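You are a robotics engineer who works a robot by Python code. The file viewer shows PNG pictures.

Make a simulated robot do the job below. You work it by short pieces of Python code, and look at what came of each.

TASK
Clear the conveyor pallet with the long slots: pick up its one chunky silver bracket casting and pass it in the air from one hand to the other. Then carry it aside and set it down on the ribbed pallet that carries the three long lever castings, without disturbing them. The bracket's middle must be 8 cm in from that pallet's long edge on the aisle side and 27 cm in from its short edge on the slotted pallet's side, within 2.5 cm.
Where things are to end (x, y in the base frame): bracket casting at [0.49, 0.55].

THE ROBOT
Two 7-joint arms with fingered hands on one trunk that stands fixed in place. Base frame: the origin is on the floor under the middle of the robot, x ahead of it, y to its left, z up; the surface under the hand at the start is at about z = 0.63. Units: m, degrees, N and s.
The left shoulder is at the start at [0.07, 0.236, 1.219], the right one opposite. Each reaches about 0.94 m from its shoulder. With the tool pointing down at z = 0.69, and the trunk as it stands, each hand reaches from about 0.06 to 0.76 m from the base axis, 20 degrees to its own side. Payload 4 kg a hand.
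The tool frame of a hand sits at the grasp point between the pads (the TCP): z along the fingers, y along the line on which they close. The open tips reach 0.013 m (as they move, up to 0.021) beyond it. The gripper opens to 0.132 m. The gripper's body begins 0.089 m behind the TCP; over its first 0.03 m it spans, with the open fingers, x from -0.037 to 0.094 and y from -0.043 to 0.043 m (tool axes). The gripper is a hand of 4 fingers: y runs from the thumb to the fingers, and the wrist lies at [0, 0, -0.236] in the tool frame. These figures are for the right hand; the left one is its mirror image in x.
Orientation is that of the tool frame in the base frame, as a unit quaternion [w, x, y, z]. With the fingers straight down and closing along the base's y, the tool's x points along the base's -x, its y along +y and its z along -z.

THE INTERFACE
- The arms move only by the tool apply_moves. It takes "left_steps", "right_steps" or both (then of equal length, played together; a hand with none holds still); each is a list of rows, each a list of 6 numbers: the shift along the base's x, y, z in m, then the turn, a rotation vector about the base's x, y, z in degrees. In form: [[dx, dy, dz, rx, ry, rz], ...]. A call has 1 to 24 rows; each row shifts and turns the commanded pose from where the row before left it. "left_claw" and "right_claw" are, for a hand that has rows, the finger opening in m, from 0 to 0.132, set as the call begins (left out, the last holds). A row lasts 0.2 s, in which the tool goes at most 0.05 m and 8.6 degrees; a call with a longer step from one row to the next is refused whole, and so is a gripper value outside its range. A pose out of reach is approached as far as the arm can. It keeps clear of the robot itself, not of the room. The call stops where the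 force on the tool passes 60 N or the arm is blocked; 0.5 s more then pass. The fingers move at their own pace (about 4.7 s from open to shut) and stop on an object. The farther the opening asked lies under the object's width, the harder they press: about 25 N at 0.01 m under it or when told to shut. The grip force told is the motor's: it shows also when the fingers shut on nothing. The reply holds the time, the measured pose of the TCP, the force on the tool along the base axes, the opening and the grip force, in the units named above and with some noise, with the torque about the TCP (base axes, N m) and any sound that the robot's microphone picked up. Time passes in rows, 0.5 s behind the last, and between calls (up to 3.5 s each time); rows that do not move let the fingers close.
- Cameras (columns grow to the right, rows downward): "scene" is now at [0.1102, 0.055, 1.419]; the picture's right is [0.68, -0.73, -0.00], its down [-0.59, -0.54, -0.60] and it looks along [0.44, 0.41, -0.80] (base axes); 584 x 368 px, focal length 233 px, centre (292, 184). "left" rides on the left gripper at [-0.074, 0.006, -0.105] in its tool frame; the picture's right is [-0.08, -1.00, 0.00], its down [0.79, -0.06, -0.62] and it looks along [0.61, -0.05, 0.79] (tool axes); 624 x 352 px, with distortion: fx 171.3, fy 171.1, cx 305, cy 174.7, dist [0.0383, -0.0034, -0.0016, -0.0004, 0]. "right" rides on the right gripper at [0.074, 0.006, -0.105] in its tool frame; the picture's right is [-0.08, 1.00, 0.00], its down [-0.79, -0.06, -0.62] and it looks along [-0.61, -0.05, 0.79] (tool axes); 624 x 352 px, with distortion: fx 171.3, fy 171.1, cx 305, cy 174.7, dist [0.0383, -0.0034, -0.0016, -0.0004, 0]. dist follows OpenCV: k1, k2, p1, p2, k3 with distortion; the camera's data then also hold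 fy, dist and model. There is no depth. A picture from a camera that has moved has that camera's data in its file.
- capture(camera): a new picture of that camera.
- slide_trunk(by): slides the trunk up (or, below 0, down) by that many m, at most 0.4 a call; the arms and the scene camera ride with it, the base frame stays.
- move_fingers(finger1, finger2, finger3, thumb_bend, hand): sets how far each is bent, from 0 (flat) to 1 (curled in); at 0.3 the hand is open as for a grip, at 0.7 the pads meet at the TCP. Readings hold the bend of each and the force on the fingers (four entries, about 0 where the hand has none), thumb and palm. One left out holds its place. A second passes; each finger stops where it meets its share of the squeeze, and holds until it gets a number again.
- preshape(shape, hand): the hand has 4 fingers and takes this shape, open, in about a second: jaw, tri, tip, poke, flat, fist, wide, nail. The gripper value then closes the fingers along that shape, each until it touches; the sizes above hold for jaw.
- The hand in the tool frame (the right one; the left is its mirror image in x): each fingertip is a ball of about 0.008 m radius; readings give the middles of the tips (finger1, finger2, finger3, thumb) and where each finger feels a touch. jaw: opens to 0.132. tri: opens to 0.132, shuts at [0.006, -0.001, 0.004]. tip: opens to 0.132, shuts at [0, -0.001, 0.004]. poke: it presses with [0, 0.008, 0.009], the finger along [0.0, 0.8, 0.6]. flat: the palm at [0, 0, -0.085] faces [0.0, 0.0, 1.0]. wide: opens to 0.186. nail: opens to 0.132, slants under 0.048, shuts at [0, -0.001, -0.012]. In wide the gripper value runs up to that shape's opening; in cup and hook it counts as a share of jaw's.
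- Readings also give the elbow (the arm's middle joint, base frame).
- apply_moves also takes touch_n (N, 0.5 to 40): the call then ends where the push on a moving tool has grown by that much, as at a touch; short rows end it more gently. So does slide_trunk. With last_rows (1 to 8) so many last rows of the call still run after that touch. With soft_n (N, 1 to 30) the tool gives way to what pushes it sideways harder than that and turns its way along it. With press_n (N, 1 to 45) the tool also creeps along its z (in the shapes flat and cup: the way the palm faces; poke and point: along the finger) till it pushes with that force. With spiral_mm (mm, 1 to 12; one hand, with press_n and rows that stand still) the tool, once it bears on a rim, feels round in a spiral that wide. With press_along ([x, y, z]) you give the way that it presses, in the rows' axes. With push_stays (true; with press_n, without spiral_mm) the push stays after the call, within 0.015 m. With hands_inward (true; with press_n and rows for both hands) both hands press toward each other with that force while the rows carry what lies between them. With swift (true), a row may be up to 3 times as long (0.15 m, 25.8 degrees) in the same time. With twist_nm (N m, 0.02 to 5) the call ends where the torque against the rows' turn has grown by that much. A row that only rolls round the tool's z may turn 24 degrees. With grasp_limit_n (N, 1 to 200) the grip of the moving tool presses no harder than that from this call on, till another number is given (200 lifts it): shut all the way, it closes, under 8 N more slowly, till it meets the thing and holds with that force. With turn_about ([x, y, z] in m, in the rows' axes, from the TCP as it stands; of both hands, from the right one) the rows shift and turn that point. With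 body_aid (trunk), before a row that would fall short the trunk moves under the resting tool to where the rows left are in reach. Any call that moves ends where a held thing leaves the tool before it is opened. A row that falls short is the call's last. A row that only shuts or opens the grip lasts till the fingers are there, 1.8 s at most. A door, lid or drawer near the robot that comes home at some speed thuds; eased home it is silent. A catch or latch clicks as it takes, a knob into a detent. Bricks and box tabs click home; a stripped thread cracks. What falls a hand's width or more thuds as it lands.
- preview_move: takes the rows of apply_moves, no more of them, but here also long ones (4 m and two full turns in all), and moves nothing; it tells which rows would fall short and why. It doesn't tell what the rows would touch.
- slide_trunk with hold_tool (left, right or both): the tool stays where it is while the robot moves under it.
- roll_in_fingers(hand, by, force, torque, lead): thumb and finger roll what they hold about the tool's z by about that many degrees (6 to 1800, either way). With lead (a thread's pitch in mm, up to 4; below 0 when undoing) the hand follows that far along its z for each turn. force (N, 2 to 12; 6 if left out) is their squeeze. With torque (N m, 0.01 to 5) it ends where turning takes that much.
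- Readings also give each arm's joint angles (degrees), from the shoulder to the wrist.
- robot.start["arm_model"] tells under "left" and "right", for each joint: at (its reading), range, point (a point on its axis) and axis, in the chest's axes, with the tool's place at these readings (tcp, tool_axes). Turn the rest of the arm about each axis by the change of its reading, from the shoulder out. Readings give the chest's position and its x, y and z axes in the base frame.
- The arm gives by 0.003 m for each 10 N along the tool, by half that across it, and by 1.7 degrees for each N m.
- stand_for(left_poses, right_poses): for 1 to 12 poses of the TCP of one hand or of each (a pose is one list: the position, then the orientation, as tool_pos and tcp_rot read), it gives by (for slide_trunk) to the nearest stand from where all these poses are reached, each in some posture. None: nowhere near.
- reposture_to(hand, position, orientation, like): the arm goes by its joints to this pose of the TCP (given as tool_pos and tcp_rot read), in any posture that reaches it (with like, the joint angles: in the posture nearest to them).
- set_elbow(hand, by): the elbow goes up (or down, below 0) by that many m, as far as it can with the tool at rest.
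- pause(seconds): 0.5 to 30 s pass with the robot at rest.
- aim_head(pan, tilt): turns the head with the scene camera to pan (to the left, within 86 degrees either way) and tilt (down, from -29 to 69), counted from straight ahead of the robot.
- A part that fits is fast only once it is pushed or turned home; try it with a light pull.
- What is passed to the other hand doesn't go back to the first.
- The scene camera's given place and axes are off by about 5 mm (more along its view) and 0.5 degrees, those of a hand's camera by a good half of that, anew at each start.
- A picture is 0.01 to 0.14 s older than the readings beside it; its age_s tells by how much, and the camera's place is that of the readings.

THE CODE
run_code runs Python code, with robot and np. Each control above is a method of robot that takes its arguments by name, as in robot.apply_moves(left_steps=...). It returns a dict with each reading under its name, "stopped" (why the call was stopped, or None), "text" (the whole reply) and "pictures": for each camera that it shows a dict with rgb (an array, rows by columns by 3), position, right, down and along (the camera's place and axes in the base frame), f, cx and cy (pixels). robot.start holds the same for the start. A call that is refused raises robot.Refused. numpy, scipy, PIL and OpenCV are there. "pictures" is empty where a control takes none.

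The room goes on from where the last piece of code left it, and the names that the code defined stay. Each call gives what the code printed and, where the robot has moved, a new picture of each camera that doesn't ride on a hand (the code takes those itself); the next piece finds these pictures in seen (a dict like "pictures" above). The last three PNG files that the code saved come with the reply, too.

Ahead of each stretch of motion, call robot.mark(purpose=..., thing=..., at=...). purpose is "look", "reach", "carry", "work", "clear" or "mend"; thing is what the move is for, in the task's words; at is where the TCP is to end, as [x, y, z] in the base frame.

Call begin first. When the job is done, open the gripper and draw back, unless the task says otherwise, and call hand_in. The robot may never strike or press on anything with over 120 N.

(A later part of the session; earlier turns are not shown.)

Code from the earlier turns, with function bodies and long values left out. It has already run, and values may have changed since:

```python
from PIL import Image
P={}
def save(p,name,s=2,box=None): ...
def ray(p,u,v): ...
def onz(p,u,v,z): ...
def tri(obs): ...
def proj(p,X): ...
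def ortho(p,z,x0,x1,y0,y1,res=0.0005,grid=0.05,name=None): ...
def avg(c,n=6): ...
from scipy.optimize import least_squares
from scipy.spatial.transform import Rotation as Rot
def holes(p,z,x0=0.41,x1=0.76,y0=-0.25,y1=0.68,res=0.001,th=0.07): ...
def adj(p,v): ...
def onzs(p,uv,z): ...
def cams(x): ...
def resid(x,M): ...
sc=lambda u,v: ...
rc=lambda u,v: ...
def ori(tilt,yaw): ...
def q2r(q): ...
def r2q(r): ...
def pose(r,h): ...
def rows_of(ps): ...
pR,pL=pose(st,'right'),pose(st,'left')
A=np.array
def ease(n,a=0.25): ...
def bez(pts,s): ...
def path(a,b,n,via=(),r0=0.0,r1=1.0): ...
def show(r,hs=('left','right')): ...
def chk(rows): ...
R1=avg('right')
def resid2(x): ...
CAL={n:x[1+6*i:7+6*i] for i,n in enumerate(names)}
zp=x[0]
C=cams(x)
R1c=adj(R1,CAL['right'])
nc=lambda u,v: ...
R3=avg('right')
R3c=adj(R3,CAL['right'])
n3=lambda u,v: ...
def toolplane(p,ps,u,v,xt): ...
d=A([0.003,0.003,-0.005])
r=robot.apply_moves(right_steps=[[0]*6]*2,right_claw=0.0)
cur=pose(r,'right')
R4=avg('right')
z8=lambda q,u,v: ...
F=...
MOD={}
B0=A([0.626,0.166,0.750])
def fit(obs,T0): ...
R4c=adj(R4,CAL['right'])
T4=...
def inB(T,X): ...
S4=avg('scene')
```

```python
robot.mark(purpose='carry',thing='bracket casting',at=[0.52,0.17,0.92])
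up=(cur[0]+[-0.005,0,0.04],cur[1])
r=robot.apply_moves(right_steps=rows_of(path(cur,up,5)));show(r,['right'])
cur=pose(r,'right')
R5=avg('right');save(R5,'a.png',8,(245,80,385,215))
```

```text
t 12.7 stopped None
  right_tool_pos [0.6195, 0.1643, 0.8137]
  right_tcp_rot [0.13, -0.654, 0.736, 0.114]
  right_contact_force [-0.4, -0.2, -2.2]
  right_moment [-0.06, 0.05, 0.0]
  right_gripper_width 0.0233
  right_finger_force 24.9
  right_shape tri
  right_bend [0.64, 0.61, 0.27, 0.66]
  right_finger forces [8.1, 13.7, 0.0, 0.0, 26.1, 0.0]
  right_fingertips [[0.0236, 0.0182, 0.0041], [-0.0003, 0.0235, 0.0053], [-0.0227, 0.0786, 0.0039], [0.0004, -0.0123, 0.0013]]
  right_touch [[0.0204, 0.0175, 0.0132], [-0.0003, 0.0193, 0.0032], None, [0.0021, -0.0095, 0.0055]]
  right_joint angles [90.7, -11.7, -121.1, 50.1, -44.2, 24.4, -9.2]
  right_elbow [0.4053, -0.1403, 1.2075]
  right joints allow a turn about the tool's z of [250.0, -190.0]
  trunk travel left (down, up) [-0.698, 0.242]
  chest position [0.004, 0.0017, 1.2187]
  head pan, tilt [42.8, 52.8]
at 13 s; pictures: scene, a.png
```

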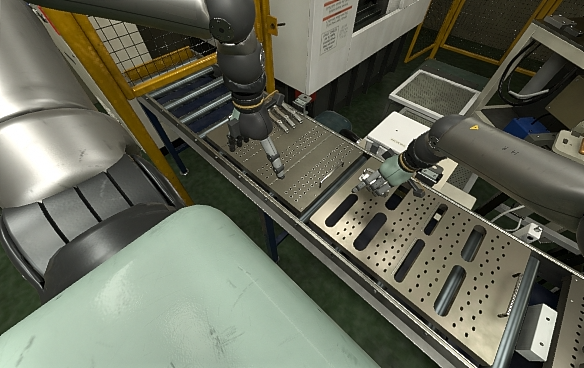

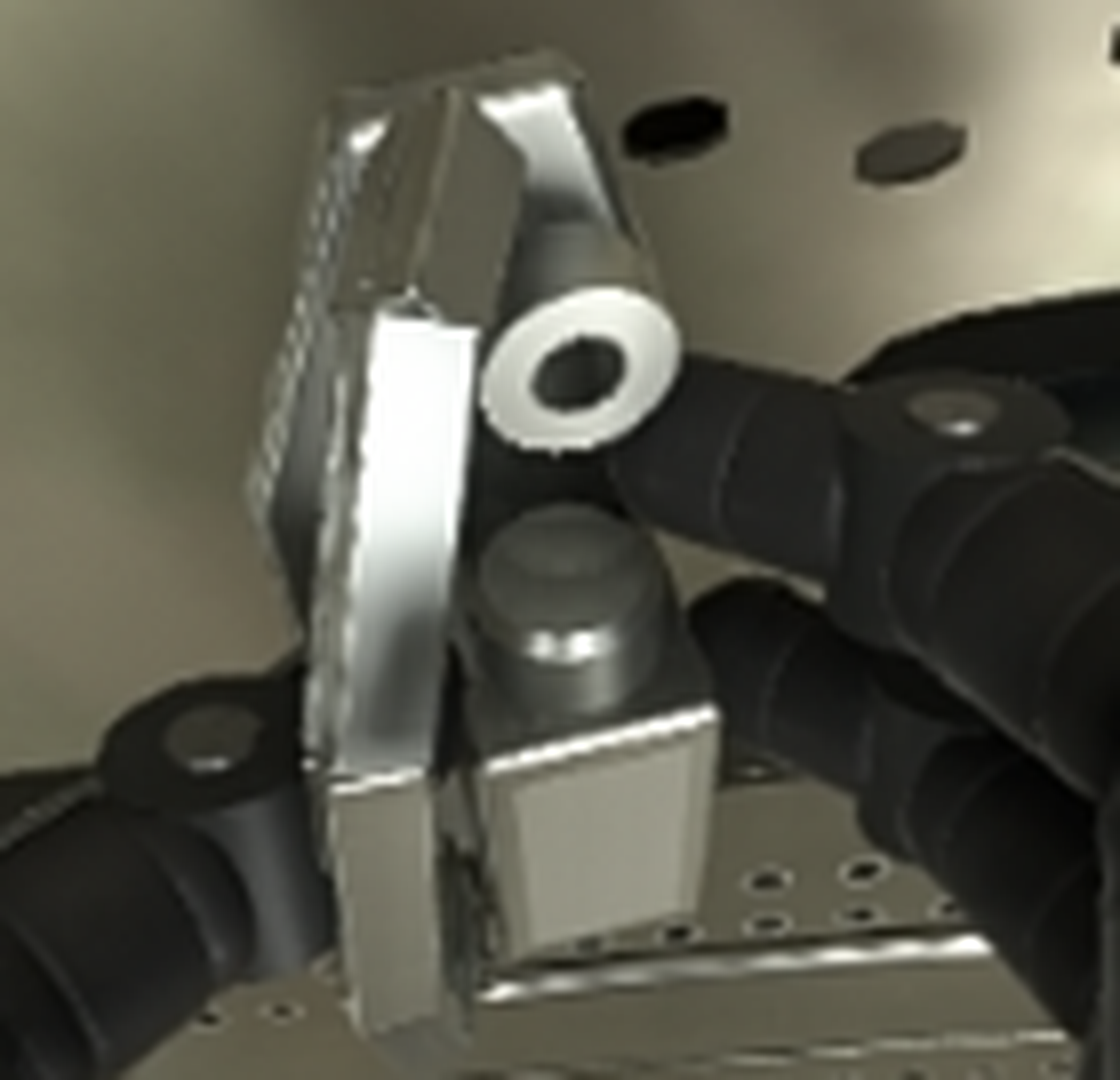

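```python
R5c=adj(R5,CAL['right'])
T5=fit([(k,z8(R5c,*uv)) for k,uv in dict(boss=(579,371),NR=(718,710),FR=(483,768),NL=(700,922),FL=(508,968),k1=(375,782),k0=(422,320),tipNR=(562,88)).items()],(B0+[0,0,.04],T4[1]))
def mul(a,b): return (a[0]+a[1].apply(b[0]),a[1]*b[1])
def inv(a): return (-a[1].inv().apply(a[0]),a[1].inv())
RinB=mul(inv(T5),cur)
print(inB(T5,cur[0]+cur[1].apply(r['right_fingertips'])))
curL=pose(r,'left')
for pos,yaw in [([0.54,0.14,0.89],7),([0.54,0.14,0.89],20),([0.54,0.10,0.89],15)]:
    TB=(A(pos),Rot.from_euler('z',yaw,degrees=True))
    hR=mul(TB,RinB)
    LinB=(A([0.63,0.195,0.777])-B0,ori(-38,-7))
    hL=mul(TB,LinB);preL=(hL[0]+hL[1].apply([0,-0.012,-0.075]),hL[1])
    print(hR[0],preL[0])
    for py in (0,45,90):
        TP=(A([0.487,0.552,0.75]),Rot.from_euler('z',py+7,degrees=True));pl=mul(TP,LinB);ab=(pl[0]+[0,0,.06],pl[1])
        print(pos,yaw,py,robot.preview_move(right_steps=rows_of([cur,hR,hR,hR,hR]),left_steps=rows_of([curL,preL,hL,ab,pl]))['text'].split('left fingertips')[0])
```

```text
rms 0.4775670546851995 [0.6275 0.1658 0.7903] [ -1.3844 -12.1767   0.7821]
[[0.6002 0.146  0.7668]
 [0.5996 0.1692 0.7747]
 [0.5507 0.1965 0.795 ]
 [0.6347 0.1625 0.7706]]
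[0.5374 0.1376 0.9145] [0.5524 0.2154 0.9761]
[0.54, 0.14, 0.89] 7 0 left hand would fall short: row 3, 4 (row 3: joint 1 at its end (1 is at the shoulder); short by 0.053 m and 0.0 degrees; another posture of the arm reaches the last pose; with body_aid the robot looks for a place from which the rows are in reach)

[0.54, 0.14, 0.89] 7 45 every row is in reach

[0.54, 0.14, 0.89] 7 90 every row is in reach

[0.538  0.1371 0.9145] [0.5351 0.2163 0.9761]
[0.54, 0.14, 0.89] 20 0 left hand would fall short: row 3, 4 (row 3: joint 1 at its end (1 is at the shoulder); short by 0.049 m and 1.0 degrees; another posture of the arm reaches the last pose; with body_aid the robot looks for a place from which the rows are in reach)

[0.54, 0.14, 0.89] 20 45 every row is in reach

[0.54, 0.14, 0.89] 20 90 every row is in reach

[0.5377 0.0973 0.9145] [0.5418 0.1764 0.9761]
[0.54, 0.1, 0.89] 15 0 left hand would fall short: row 3, 4 (row 3: joint 1 at its end (1 is at the shoulder); short by 0.051 m and 1.0 degrees; another posture of the arm reaches the last pose; with body_aid the robot looks for a place from which the rows are in reach)

[0.54, 0.1, 0.89] 15 45 every row is in reach

[0.54, 0.1, 0.89] 15 90 every row is in reach
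at 13 s; pictures: scene
```

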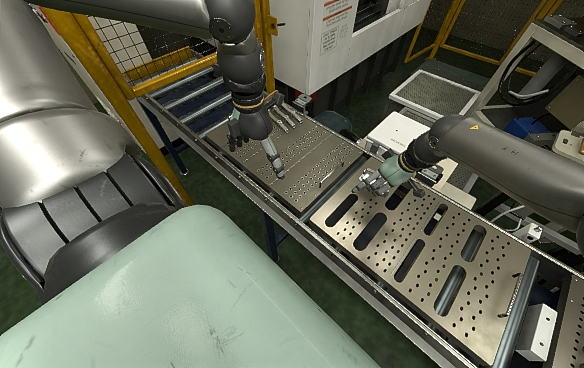

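```python
TB=(A([0.54,0.15,0.89]),Rot.from_euler('z',15,degrees=True))
hR=mul(TB,RinB);hL=mul(TB,LinB);preL=(hL[0]+hL[1].apply([-0.005,-0.015,-0.075]),hL[1])
n=18
rr=rows_of(path(cur,hR,14,via=[cur[0]+[-0.015,0,0.06]]))+[[0]*6]*4
ll=rows_of(path(curL,preL,n,via=[preL[0]+[-0.03,0.08,0.04]],r1=0.9));chk(rr);chk(ll)
pv=robot.preview_move(right_steps=rr,left_steps=ll)['text'];print(pv)
assert pv.startswith('every row')
robot.mark(purpose='carry',thing='bracket casting',at=hR[0].tolist())
r=robot.apply_moves(right_steps=rr,left_steps=ll,left_claw=0.10);show(r)
cur=pose(r,'right');curL=pose(r,'left')
L6=avg('left');R6=avg('right');S6=avg('scene')
save(L6,'a.png',2.5);save(R6,'b.png',2.5);save(L6,'c.png',10,(265,70,375,190))
```

```text
18 0.012764338873754765 1.6364514826484298
18 0.022101250533211072 7.791612082500144
every row is in reach
left fingertips at the last pose, as now bent (base frame): [[0.467, 0.233, 0.957], [0.47, 0.215, 0.971], [0.472, 0.197, 0.985], [0.618, 0.237, 0.972]]
right fingertips at the last pose, as now bent (base frame): [[0.521, 0.124, 0.908], [0.514, 0.145, 0.916], [0.46, 0.159, 0.936], [0.55, 0.148, 0.912]]
t 17.3 stopped None
  left_tool_pos [0.543, 0.2285, 0.9739]
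  left_tcp_rot [0.216, 0.712, -0.621, 0.245]
  left_contact_force [0.7, 0.4, -0.4]
  left_moment [0.0, -0.04, 0.0]
  left_gripper_width 0.0986
  left_finger_force 0.0
  left_shape jaw
  left_bend [0.4, 0.4, 0.4, 0.41]
  left_finger forces [0.0, 0.0, 0.0, 0.0, 0.0, 0.1]
  left_fingertips [[-0.0216, 0.0588, 0.0057], [0.0001, 0.0582, 0.0052], [0.023, 0.0582, 0.0044], [0.0003, -0.059, 0.004]]
  left_joint angles [-52.1, 122.4, 38.4, 105.3, -32.6, 35.3, -25.5]
  left_elbow [0.2418, 0.5163, 1.3222]
  right_tool_pos [0.5381, 0.1466, 0.9149]
  right_tcp_rot [-0.034, 0.725, -0.659, -0.197]
  right_contact_force [-0.1, -0.7, -2.8]
  right_moment [0.0, 0.06, -0.01]
  right_gripper_width 0.0225
  right_finger_force 24.9
  right_shape tri
  right_bend [0.64, 0.61, 0.27, 0.66]
  right_finger forces [7.7, 14.7, 0.0, 0.1, 32.4, 0.1]
  right_fingertips [[0.0236, 0.0182, 0.0041], [0.0003, 0.0226, 0.0048], [-0.0227, 0.0786, 0.0039], [0.0004, -0.0123, 0.0013]]
  right_touch [[0.0213, 0.0161, 0.0131], [-0.0002, 0.0196, 0.0041], None, [0.0031, -0.0082, 0.006]]
  right_joint angles [102.5, -6.4, -116.2, 63.6, -53.4, 41.4, -15.2]
  right_elbow [0.4058, -0.1679, 1.2777]
  left joints allow a turn about the tool's z of [160.0, -200.0]
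  right joints allow a turn about the tool's z of [210.0, -190.0]
  trunk travel left (down, up) [-0.698, 0.242]
  chest position [0.0046, 0.0027, 1.2193]
  head pan, tilt [42.8, 52.8]
at 17 s; pictures: scene, a.png, b.png, c.png
```

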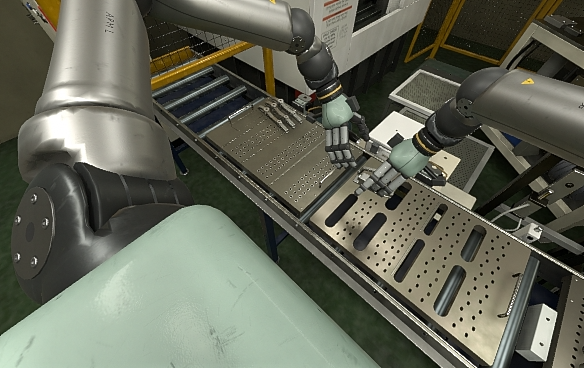

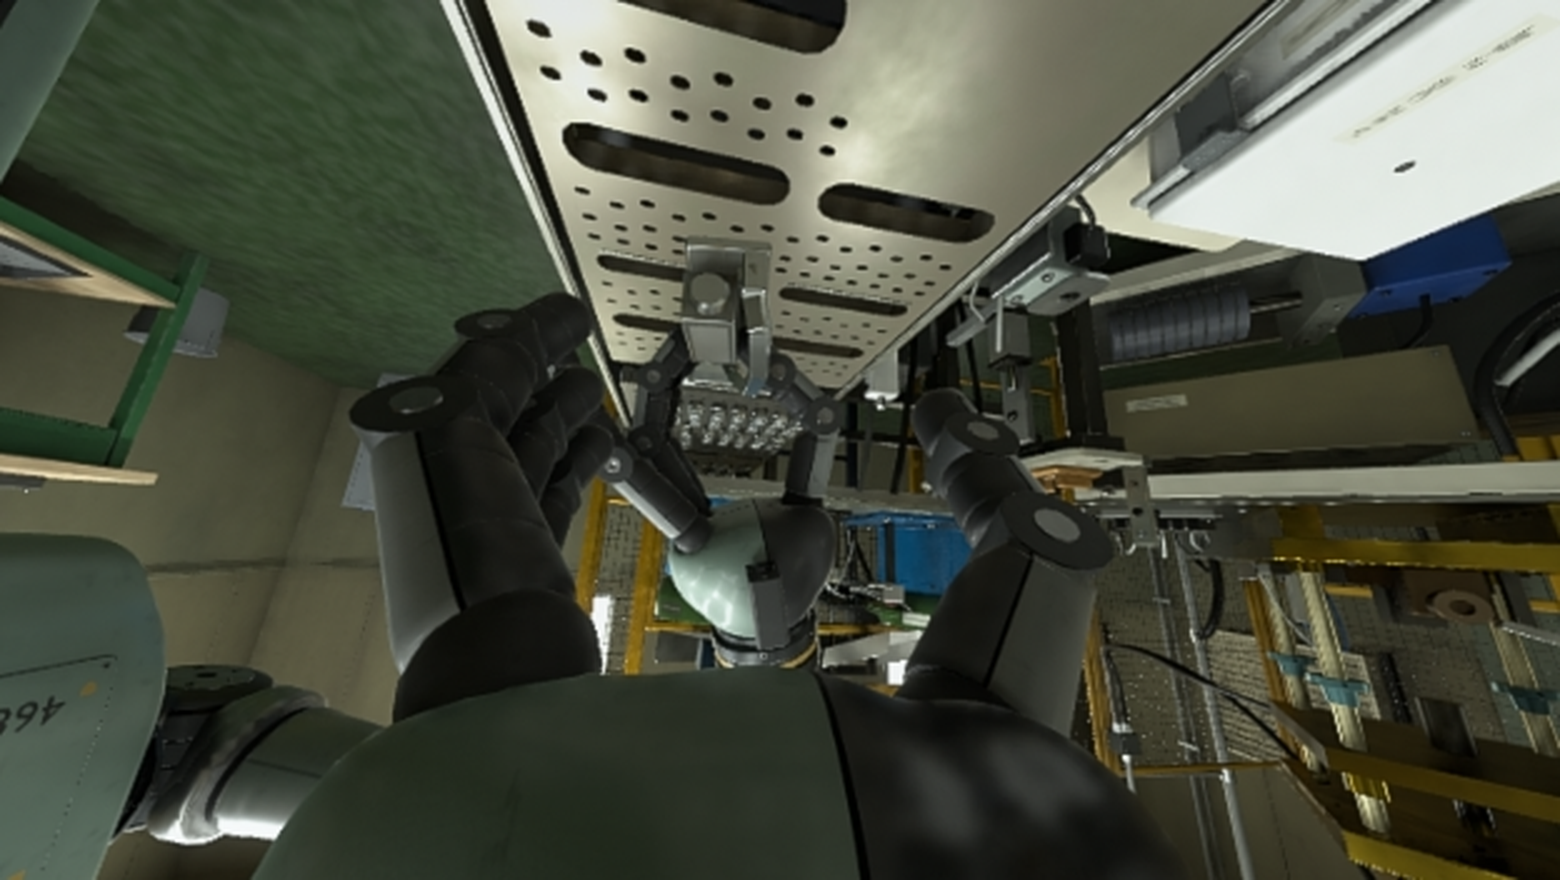

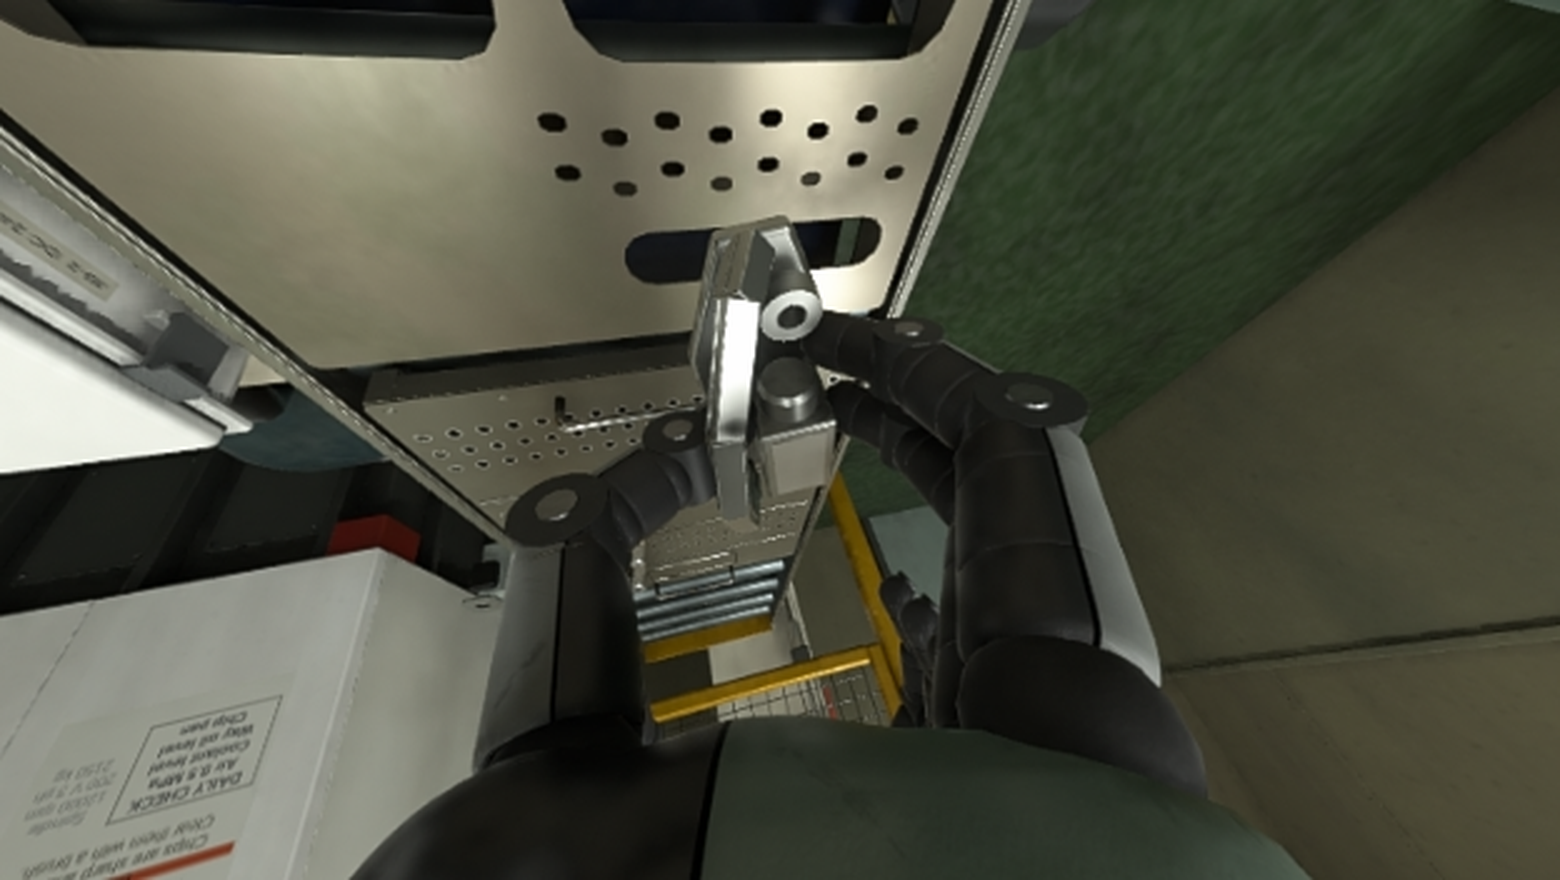

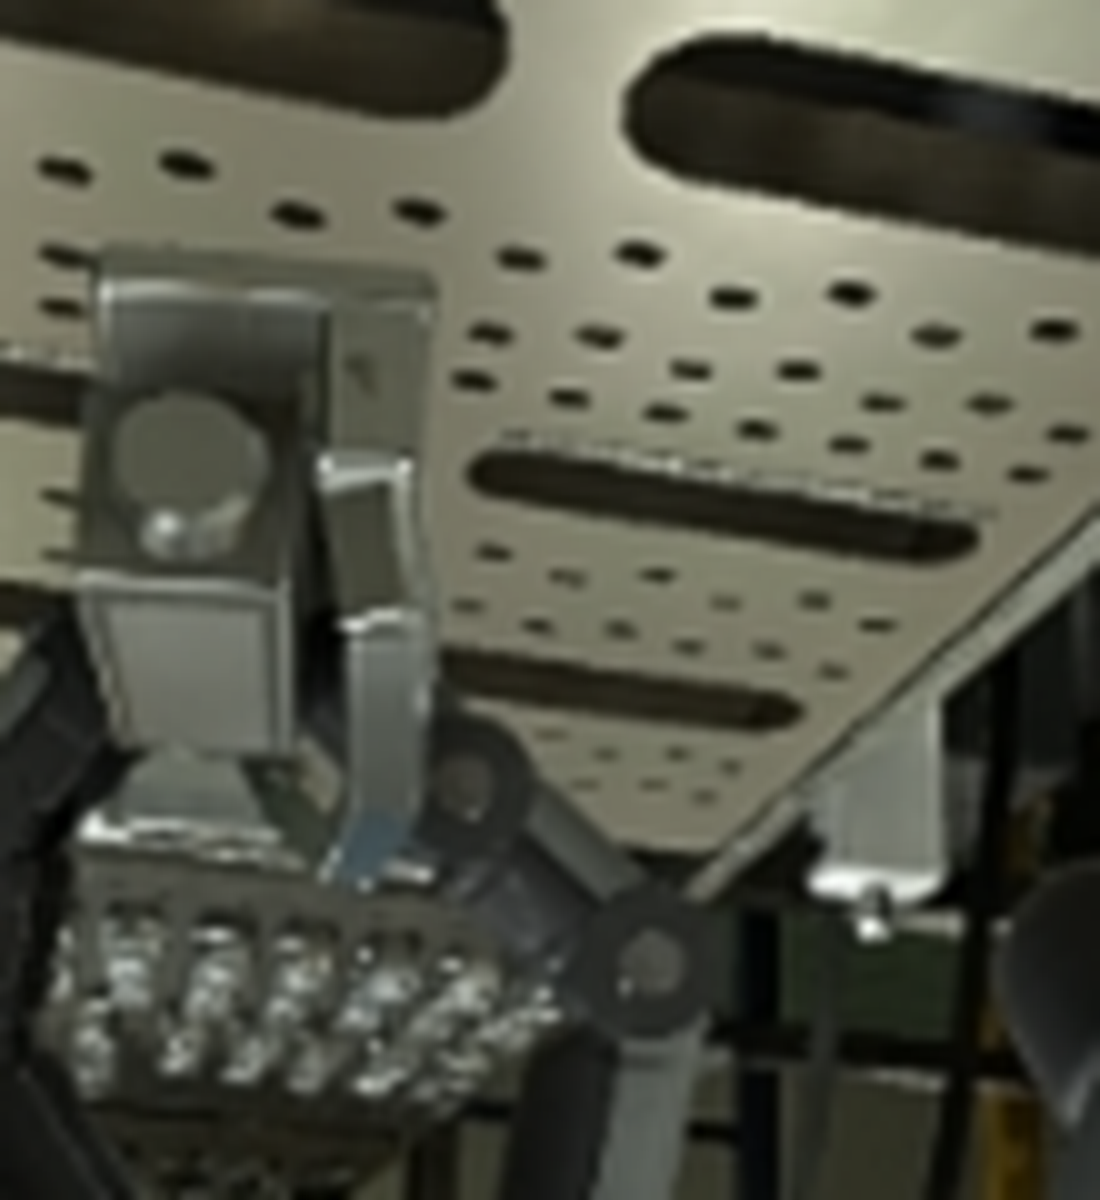

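```python
def camB(q,T):
    q=dict(q);q['position']=inB(T,q['position'])
    for k in('right','down','along'): q[k]=T[1].inv().apply(q[k])
    return q
T6=mul(cur,inv(RinB))
L6c=adj(L6,CAL['left']);L6b=camB(L6c,T6);R6b=camB(adj(R6,CAL['right']),T6)
for k in MOD: print(k,(proj(L6b,MOD[k])[0]-[265,70])*10,(proj(camB(L6,T6),MOD[k])[0]-[265,70])*10,(proj(R6b,MOD[k])[0]-[245,80])*8)
print(L6b['position'],R6b['position'],R3c['position'],R1c['position'])
def enh(p,box,s,g=0.6):
    im=Image.fromarray(p['rgb']).crop(box);im=A(im.resize((im.width*s,im.height*s),Image.BICUBIC)).astype(float)
    im=np.clip((im-15)/170,0,1)**g*255;return im.astype(np.uint8)
Image.fromarray(np.hstack([enh(R3,(270,160,320,215),14),enh(R6,(275,160,325,215),14)])).save('a.png')
Image.fromarray(np.hstack([enh(R1,(282,125,322,180),16),enh(L6,(280,90,320,145),16)])).save('b.png')
Image.fromarray(np.hstack([enh(P['scene'],(352,170,382,200),18,1),enh(S4,(352,170,382,200),18,1),enh(S6,(348,162,378,192),18,1)])).save('c.png')
```

```text
boss [208.6826 747.4105] [221.0223 735.498 ] [567.3202 394.5072]
NR [124.5357 754.3504] [137.3129 743.653 ] [712.243  730.5228]
FR [294.7633 759.7012] [309.585  749.0395] [469.1255 789.7479]
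NL [ 83.2387 623.3628] [ 97.3895 612.2006] [701.4959 933.1707]
FL [304.2949 604.1779] [321.9631 592.6766] [493.0544 981.9957]
k1 [349.4854 891.1645] [364.0775 881.58  ] [366.1301 799.7008]
k0 [287.1398 829.6238] [299.8799 818.371 ] [408.5984 344.2913]
tipNR [206.6857 736.5687] [218.3123 723.9959] [550.5305 110.9614]
k2 [392.1797 831.7949] [409.4752 823.0606] [ 391.1477 1057.0094]
[0.6619 0.3682 0.875 ] [0.6215 0.0539 0.8444] [0.6071 0.0533 0.8505] [0.6065 0.0299 0.9098]
at 17 s; pictures: a.png, b.png, c.png
```

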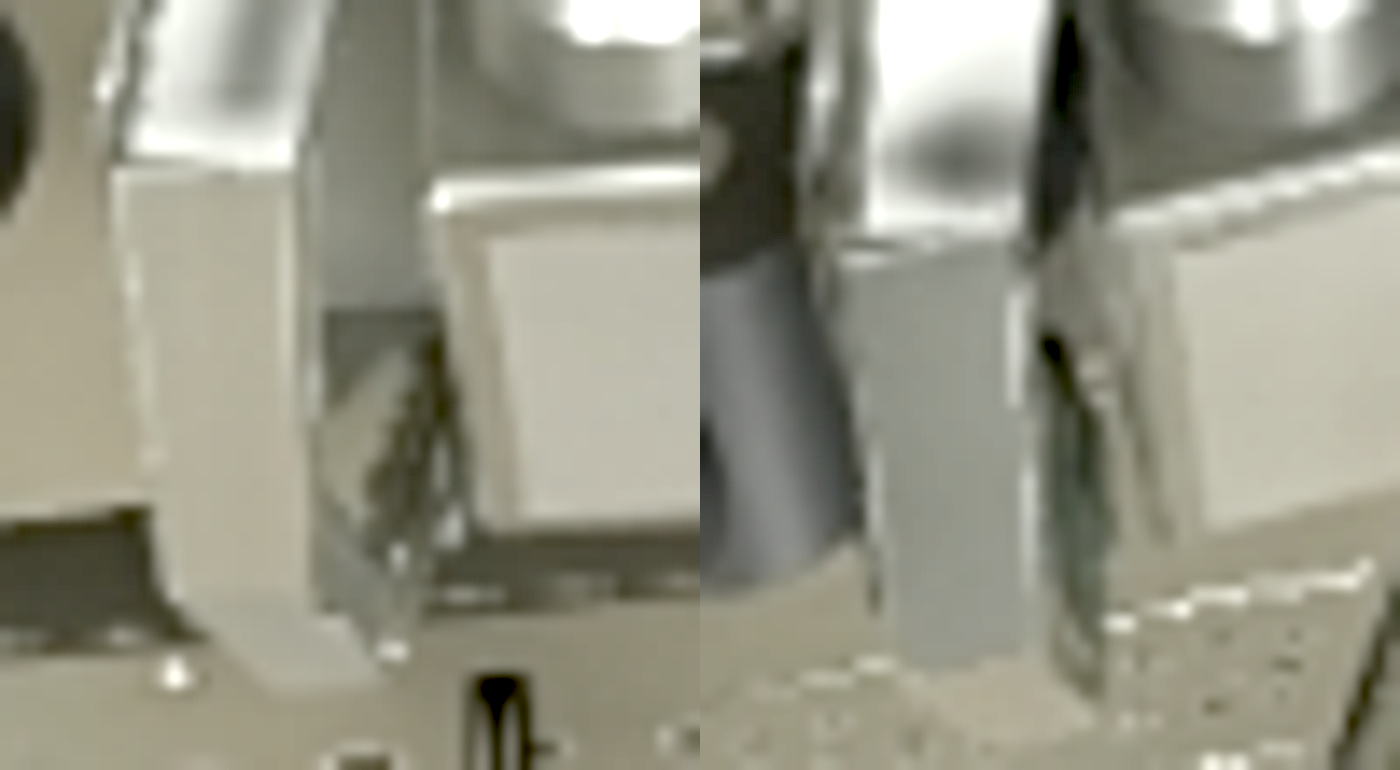

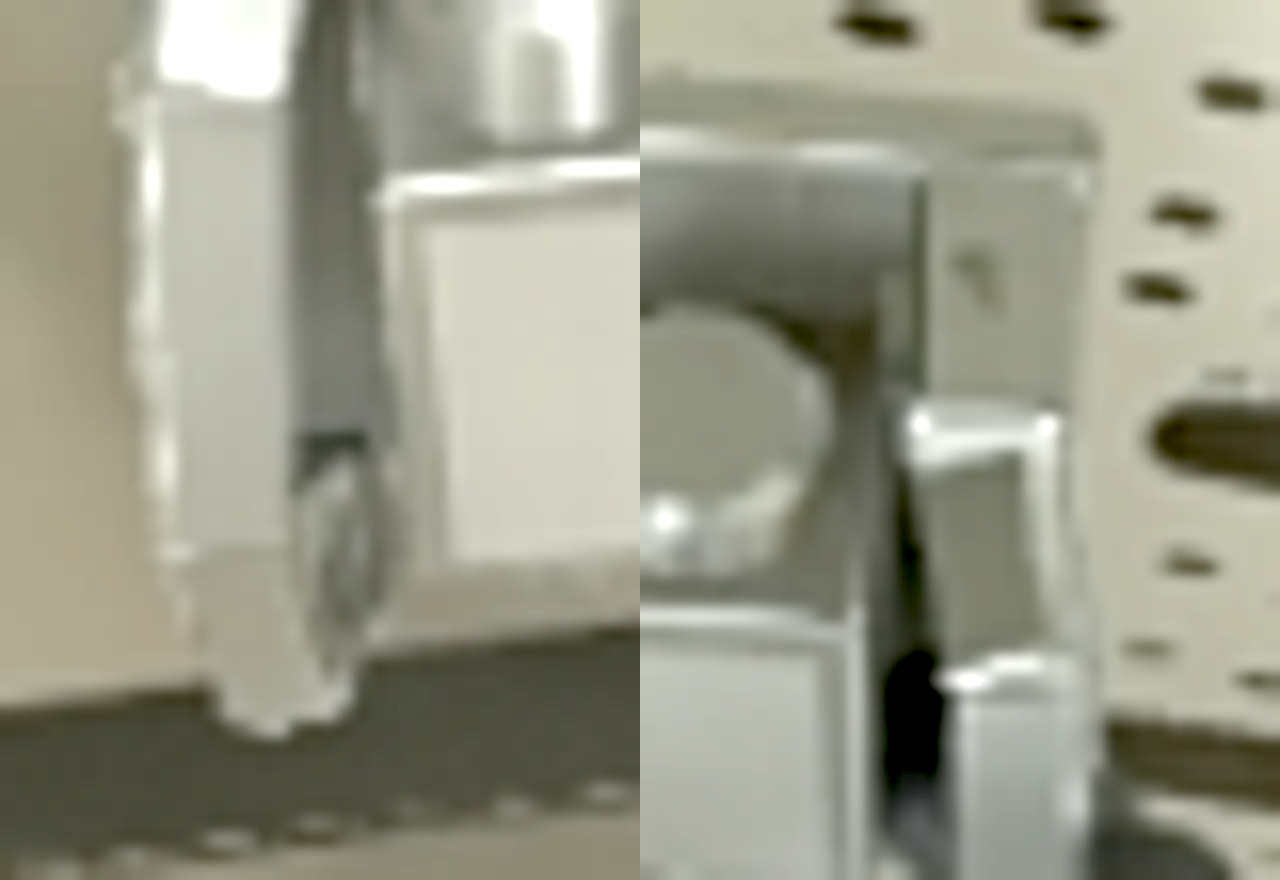

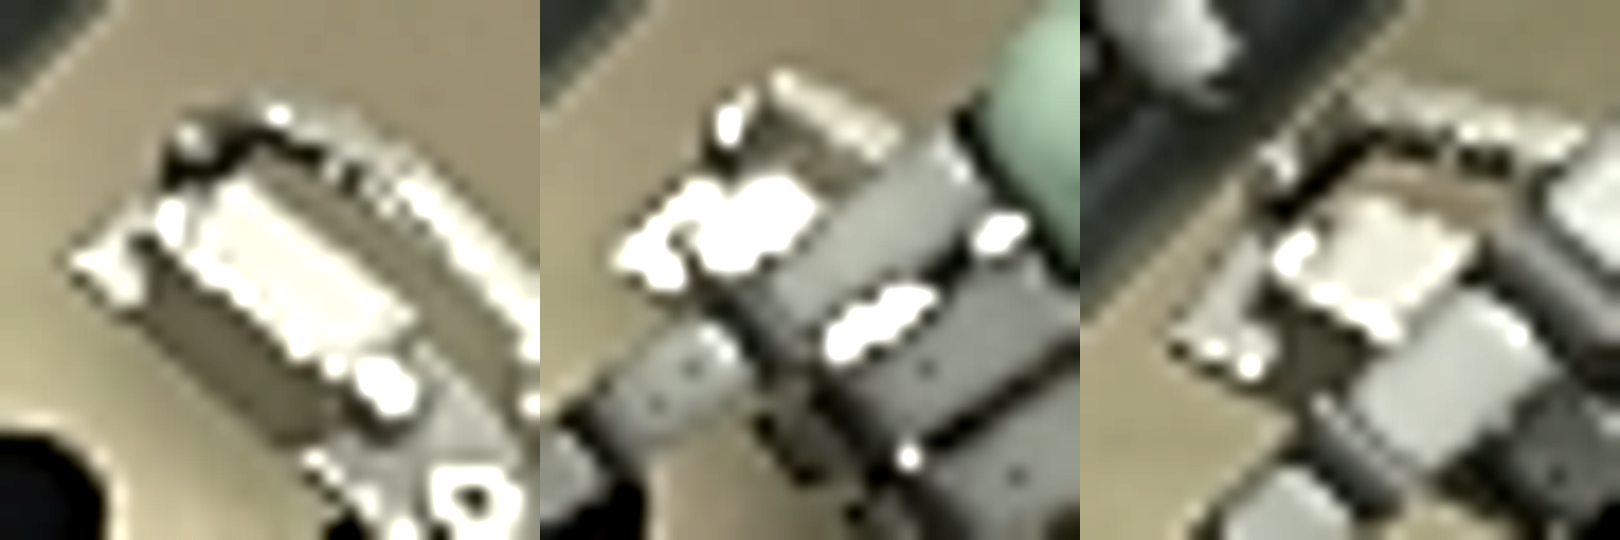

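```python
lc=lambda u,v:(L6b,265+u/10+0.2,70+v/10+0.6)
r3=lambda u,v:(R3c,270+u/14,160+v/14)
r1=lambda u,v:(R1c,282+u/16,125+v/16)
G={'NL':F['NL']+[lc(80,578)],'FL':F['FL']+[lc(290,592)],'k2':F['k2'][1:]+[lc(383,818)],
'k3':[r3(315,685),r1(262,730),lc(385,622)],'k4':[rc(688,385),sc(275,215),lc(365,465)],
'baseNL':[rc(695,222),sc(200,295),lc(100,290)],'cyl':[lc(165,525),sc(260,265)]}
for k,o in G.items():
    X,e=tri(o);print(k,X,np.round(e,4));MOD[k]=X
print('base end', onz(*lc(100,290),0.755),onz(*lc(432,305),0.755),onz(*lc(100,248),0.750),onz(*lc(432,272),0.750),'leg foot',onz(*lc(330,310),0.756),onz(*r3(325,312),0.756),onz(*r3(435,312),0.756),onz(*r1(365,435),0.756))
for n,u,v,xt in [('f3 mid',614,464,-0.033),('f3 base',690,535,-0.03),('f2 dist',654,376,-0.009),('f2 mid',646,443,-0.01),('th dist',779,371,-0.009),('th mid',825,416,-0.011),('th base',805,503,-0.005),('box',762,570,-0.04),('box2',772,645,-0.04)]:
    print(n,toolplane(L6c,cur,u,v,xt))
R6c=adj(R6,CAL['right'])
print('R own',toolplane(R6c,cur,908,328,0.032),toolplane(R6c,cur,1027,397,0.033),toolplane(R6c,cur,677,430,0.009),toolplane(R6c,cur,557,504,0.011))
print('L own',toolplane(L6c,curL,492,320,-0.031),toolplane(L6c,curL,416,400,-0.033),toolplane(L6c,curL,982,431,-0.009),toolplane(L6c,curL,1056,524,-0.011))
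print(inB(T6,cur[0]+cur[1].apply(r['right_fingertips'])))
```

```text
NL [0.6104 0.202  0.7815] [0.0024 0.0013 0.0015 0.0016]
FL [0.6341 0.2009 0.781 ] [0.0008 0.0009 0.0016 0.0003]
k2 [0.6426 0.1738 0.7963] [0.0004 0.0016 0.0016 0.0007]
k3 [0.647  0.2079 0.7884] [0.0014 0.0004 0.0016]
k4 [0.6419 0.2129 0.7724] [0.0012 0.0007 0.0011]
baseNL [0.6149 0.2163 0.7554] [0.0002 0.0005 0.0006]
cyl [0.6207 0.2049 0.7752] [0.0001 0.0001]
base end [0.6145 0.2164 0.755 ] [0.6491 0.2142 0.755 ] [0.614  0.2165 0.75  ] [0.6488 0.2129 0.75  ] leg foot [0.6385 0.2147 0.756 ] [0.6493 0.2128 0.756 ] [0.6408 0.2149 0.756 ] [0.6387 0.212  0.756 ]
f3 mid [-0.033   0.057  -0.0478]
f3 base [-0.03    0.029  -0.0865]
f2 dist [-0.009   0.0368 -0.0098]
f2 mid [-0.01    0.0456 -0.0423]
th dist [-0.009  -0.0259 -0.0149]
th mid [-0.011  -0.0468 -0.041 ]
th base [-0.005  -0.0318 -0.087 ]
box [-0.04   -0.0017 -0.1051]
box2 [-0.04   -0.0017 -0.1414]
R own [ 0.032   0.0341 -0.0039] [ 0.033   0.0458 -0.0383] [ 0.009  -0.0274 -0.0086] [ 0.011  -0.0497 -0.0366]
L own [-0.031   0.0617 -0.0165] [-0.033   0.0552 -0.0526] [-0.009  -0.0616 -0.0161] [-0.011  -0.0615 -0.0509]
[[0.6002 0.146  0.7668]
 [0.6004 0.1683 0.7748]
 [0.5507 0.1965 0.795 ]
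 [0.6347 0.1625 0.7706]]
at 17 s; pictures: none, as the robot has not moved
```

```python
tipsF=[0.018,0.023,0.036,0.058,0.074,0.079]
FD=A([[0.033,-0.007],[0.036,-0.009],[0.047,-0.013],[0.061,-0.015],[0.068,-0.016],[0.071,-0.016]])
FM=A([[0.045,-0.041],[0.046,-0.042],[0.052,-0.046],[0.055,-0.049],[0.056,-0.048],[0.057,-0.048]])
tipsT=[0.012,0.037,0.059,0.076]
TD=A([[0.027,-0.012],[0.047,-0.013],[0.0616,-0.015],[0.075,-0.014]]);TM=A([[0.048,-0.039],[0.059,-0.046],[0.061,-0.049],[0.061,-0.046]])
def fing(xx,y,th=False):
    t,D,Mm=(tipsT,TD,TM) if th else (tipsF,FD,FM);sg=-1 if th else 1
    ip=lambda Q:[np.interp(y,t,Q[:,0]),np.interp(y,t,Q[:,1])]
    ch=A([[y,0.002 if(th and y<0.025) else 0.0045],ip(D),ip(Mm),[0.03,-0.087]]);rad=[0.008,0.0095,0.011,0.011]
    s=np.linspace(0,3,40)
    return np.c_[np.full(40,xx),sg*np.interp(s,range(4),ch[:,0]),np.interp(s,range(4),ch[:,1])],np.interp(s,range(4),rad)
def hand(ps,ys,sg):
    H={'f1':fing(sg*0.023,ys[0]),'f2':fing(0,ys[1]),'f3':fing(-sg*0.023,ys[2]),'th':fing(0,ys[3],True),'body':(A([[0,0,-0.112],[-sg*0.036,0,-0.108],[-sg*0.04,0,-0.14],[0,0,-0.18],[0,0,-0.236]]),A([0.043,0.012,0.012,0.04,0.05]))}
    return {k:(B0+ps[0]+ps[1].apply(p),q) for k,(p,q) in H.items()}
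def gap(a,b): return (np.linalg.norm(a[0][:,None]-b[0][None],axis=2)-a[1][:,None]-b[1][None]).min()
ar=A([MOD['k1']+[0,.002,-.004],MOD['k2']+[0,0,-.004],MOD['k3']+[0,-.003,-.003],MOD['k4']+[0,-.004,0]]);s_=np.linspace(0,3,40)
ARCH=(np.stack([np.interp(s_,range(4),ar[:,i]) for i in range(3)],1),np.full(40,0.0045))
def gaps(HL,HR,n=4): return sorted([(round(gap(a,b)*1000,1),ka,kb) for ka,a in HL.items() for kb,b in HR.items()])[:n]
HR=hand(RinB,[0.018,0.023,0.079,0.012],1);print('R thumb-arch',gap(HR['th'],ARCH))
def Lpose(tilt,roll,yaw,c):
    o=Rot.from_euler('z',yaw,degrees=True)*Rot.from_euler('y',roll,degrees=True)*ori(tilt,0)
    return (A(c)-B0-o.apply([0,0,0.004]),o)
for tilt in(-30,-38,-45):
  for roll in (0,8):
    for y3 in (0.05,0.058):
        Lp=Lpose(tilt,roll,-7,[0.621,0.1885,0.7695])
        Ho=hand(Lp,[y3]*4,-1);Hc=hand(Lp,[0.017,0.019,y3,0.019],-1)
        print(tilt,roll,y3,'open',[tuple(map(str,g)) for g in gaps(Ho,HR,3)],'shut',[tuple(map(str,g)) for g in gaps(Hc,HR)],'arch %.1f'%(1000*gap(Hc['th'],ARCH)),Hc['f1'][0][0],Hc['f2'][0][0],Hc['th'][0][0])
```

```text
R thumb-arch 0.0012161671975367714
-30 0 0.05 open [('-13.4', 'f3', 'f3'), ('2.3', 'f2', 'f3'), ('7.1', 'f3', 'f2')] shut [('-13.4', 'f3', 'f3'), ('6.9', 'f2', 'f2'), ('7.1', 'f3', 'f2'), ('8.7', 'th', 'th')] arch -4.4 [0.6065 0.2101 0.7576] [0.6021 0.1906 0.7691] [0.64   0.1872 0.7712]
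-30 0 0.058 open [('-16.0', 'f3', 'f3'), ('-1.0', 'f2', 'f3'), ('14.2', 'f3', 'f2')] shut [('-16.0', 'f3', 'f3'), ('6.9', 'f2', 'f2'), ('8.7', 'th', 'th'), ('12.0', 'f2', 'f3')] arch -4.4 [0.6065 0.2101 0.7576] [0.6021 0.1906 0.7691] [0.64   0.1872 0.7712]
-30 8 0.05 open [('-11.8', 'f3', 'f3'), ('1.7', 'f2', 'f3'), ('3.4', 'f3', 'f2')] shut [('-11.8', 'f3', 'f3'), ('3.4', 'f3', 'f2'), ('6.4', 'f2', 'f2'), ('8.7', 'th', 'th')] arch -0.4 [0.605  0.2103 0.76  ] [0.6022 0.1906 0.7717] [0.64   0.1872 0.7686]
-30 8 0.058 open [('-15.2', 'f3', 'f3'), ('-1.9', 'f2', 'f3'), ('10.9', 'f3', 'f2')] shut [('-15.2', 'f3', 'f3'), ('6.4', 'f2', 'f2'), ('8.7', 'th', 'th'), ('10.9', 'f3', 'f2')] arch -0.4 [0.605  0.2103 0.76  ] [0.6022 0.1906 0.7717] [0.64   0.1872 0.7686]
-38 0 0.05 open [('-10.6', 'f3', 'f3'), ('4.4', 'f2', 'f3'), ('6.7', 'f3', 'f2')] shut [('-10.6', 'f3', 'f3'), ('6.7', 'f3', 'f2'), ('6.9', 'f2', 'f2'), ('8.9', 'th', 'th')] arch -3.9 [0.6063 0.2083 0.7549] [0.6021 0.1905 0.7691] [0.64   0.1874 0.7711]
-38 0 0.058 open [('-13.9', 'f3', 'f3'), ('1.1', 'f2', 'f3'), ('14.1', 'f3', 'f2')] shut [('-13.9', 'f3', 'f3'), ('6.9', 'f2', 'f2'), ('8.9', 'th', 'th'), ('14.1', 'f3', 'f2')] arch -3.9 [0.6063 0.2083 0.7549] [0.6021 0.1905 0.7691] [0.64   0.1874 0.7711]
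-38 8 0.05 open [('-9.8', 'f3', 'f3'), ('3.3', 'f2', 'f3'), ('3.5', 'f3', 'f2')] shut [('-9.8', 'f3', 'f3'), ('3.5', 'f3', 'f2'), ('6.3', 'f2', 'f2'), ('9.0', 'th', 'th')] arch 0.0 [0.6045 0.2085 0.7575] [0.6022 0.1905 0.7718] [0.64   0.1874 0.7684]
-38 8 0.058 open [('-13.7', 'f3', 'f3'), ('-0.4', 'f2', 'f3'), ('10.8', 'f3', 'f2')] shut [('-13.7', 'f3', 'f3'), ('6.3', 'f2', 'f2'), ('9.0', 'th', 'th'), ('10.8', 'f3', 'f2')] arch 0.0 [0.6045 0.2085 0.7575] [0.6022 0.1905 0.7718] [0.64   0.1874 0.7684]
-45 0 0.05 open [('-8.7', 'f3', 'f3'), ('6.0', 'f2', 'f3'), ('6.9', 'f3', 'f2')] shut [('-8.7', 'f3', 'f3'), ('6.8', 'f2', 'f2'), ('6.9', 'f3', 'f2'), ('9.1', 'th', 'th')] arch -3.4 [0.6061 0.2064 0.7529] [0.6021 0.1905 0.7691] [0.64   0.1876 0.7709]
-45 0 0.058 open [('-12.5', 'f3', 'f3'), ('3.1', 'f2', 'f3'), ('14.2', 'f3', 'f2')] shut [('-12.5', 'f3', 'f3'), ('6.8', 'f2', 'f2'), ('9.1', 'th', 'th'), ('14.2', 'f3', 'f2')] arch -3.4 [0.6061 0.2064 0.7529] [0.6021 0.1905 0.7691] [0.64   0.1876 0.7709]
-45 8 0.05 open [('-8.4', 'f3', 'f3'), ('4.1', 'f3', 'f2'), ('4.7', 'f2', 'f3')] shut [('-8.4', 'f3', 'f3'), ('4.1', 'f3', 'f2'), ('6.3', 'f2', 'f2'), ('9.1', 'th', 'th')] arch 0.6 [0.6039 0.2066 0.7554] [0.6022 0.1904 0.7718] [0.64   0.1876 0.7683]
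-45 8 0.058 open [('-12.6', 'f3', 'f3'), ('0.7', 'f2', 'f3'), ('11.2', 'f3', 'f2')] shut [('-12.6', 'f3', 'f3'), ('6.3', 'f2', 'f2'), ('9.1', 'th', 'th'), ('11.2', 'f3', 'f2')] arch 0.6 [0.6039 0.2066 0.7554] [0.6022 0.1904 0.7718] [0.64   0.1876 0.7683]
at 17 s; pictures: none, as the robot has not moved
```

```python
tipsF=tipsF+[0.103];FD=np.vstack([FD,[0.088,-0.028]]);FM=np.vstack([FM,[0.063,-0.053]])
best=[]
for tilt in(-38,-45):
  for roll in (0,4,8):
    Lp=Lpose(tilt,roll,-7,[0.621,0.1885,0.7695])
    Ho=hand(Lp,[0.046,0.046,0.103,0.048],-1);best.append(gaps(Ho,HR,1)[0][0])
    print(tilt,roll,[tuple(map(str,g)) for g in gaps(Ho,HR,3)])
if max(best)>1.5:
    robot.mark(purpose='reach',thing='bracket casting',at=mul(T6,Lp)[0].tolist())
    r=robot.move_fingers(finger1=0.47,finger2=0.47,finger3=0.0,thumb_bend=0.47,hand='left');show(r)
    L7=avg('left');save(L7,'a.png',2.5);S7=avg('scene');save(S7,'b.png',10,(305,110,415,210))
```

```text
-38 0 [('2.8', 'f3', 'f3'), ('6.1', 'f2', 'f3'), ('15.8', 'th', 'th')]
-38 4 [('3.7', 'f3', 'f3'), ('5.6', 'f2', 'f3'), ('17.0', 'th', 'th')]
-38 8 [('4.3', 'f3', 'f3'), ('5.2', 'f2', 'f3'), ('16.8', 'f2', 'f2')]
-45 0 [('4.6', 'f3', 'f3'), ('7.7', 'f2', 'f3'), ('15.8', 'th', 'th')]
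-45 4 [('5.7', 'f3', 'f3'), ('6.9', 'f2', 'f3'), ('16.9', 'th', 'th')]
-45 8 [('6.5', 'f2', 'f3'), ('6.5', 'f3', 'f3'), ('16.8', 'f2', 'f2')]
t 18.6 stopped None
  left_tool_pos [0.5432, 0.2287, 0.9738]
  left_tcp_rot [0.216, 0.712, -0.621, 0.245]
  left_contact_force [0.3, 0.2, -0.5]
  left_mean force [-0.12, 0.06, 0.07]
  left_moment [-0.03, 0.02, 0.01]
  left_gripper_width 0.0822
  left_finger_force 0.0
  left_shape fingers
  left_bend [0.47, 0.47, 0.15, 0.47]
  left_finger forces [0.0, 0.0, 0.0, 0.0, 0.0, 0.1]
  left_fingertips [[-0.0235, 0.0462, 0.0054], [-0.001, 0.0455, 0.0048], [0.0233, 0.0901, -0.0052], [0.0, -0.048, 0.0042]]
  left_joint angles [-52.1, 122.4, 38.4, 105.3, -32.6, 35.3, -25.6]
  left_elbow [0.2418, 0.5163, 1.3222]
  right_tool_pos [0.5381, 0.1466, 0.9149]
  right_tcp_rot [-0.034, 0.725, -0.659, -0.197]
  right_contact_force [0.2, -0.1, -1.4]
  right_mean force [0.15, 0.0, -1.45]
  right_moment [-0.02, 0.04, 0.0]
  right_gripper_width 0.022
  right_finger_force 24.8
  right_shape tri
  right_bend [0.65, 0.61, 0.27, 0.66]
  right_finger forces [8.3, 14.5, 0.1, 0.0, 35.5, 0.0]
  right_fingertips [[0.0227, 0.0172, 0.0038], [0.0003, 0.0226, 0.0048], [-0.0227, 0.0786, 0.0039], [0.0005, -0.0125, 0.0009]]
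  right_touch [[0.0228, 0.0156, 0.0133], [-0.0002, 0.018, 0.0036], None, [0.0034, -0.0107, 0.0051]]
  right_joint angles [102.5, -6.4, -116.2, 63.6, -53.4, 41.4, -15.2]
  right_elbow [0.4058, -0.1679, 1.2777]
  trunk travel left (down, up) [-0.698, 0.242]
  chest position [0.0046, 0.0027, 1.2193]
  head pan, tilt [42.8, 52.8]
at 19 s; pictures: scene, a.png, b.png
```

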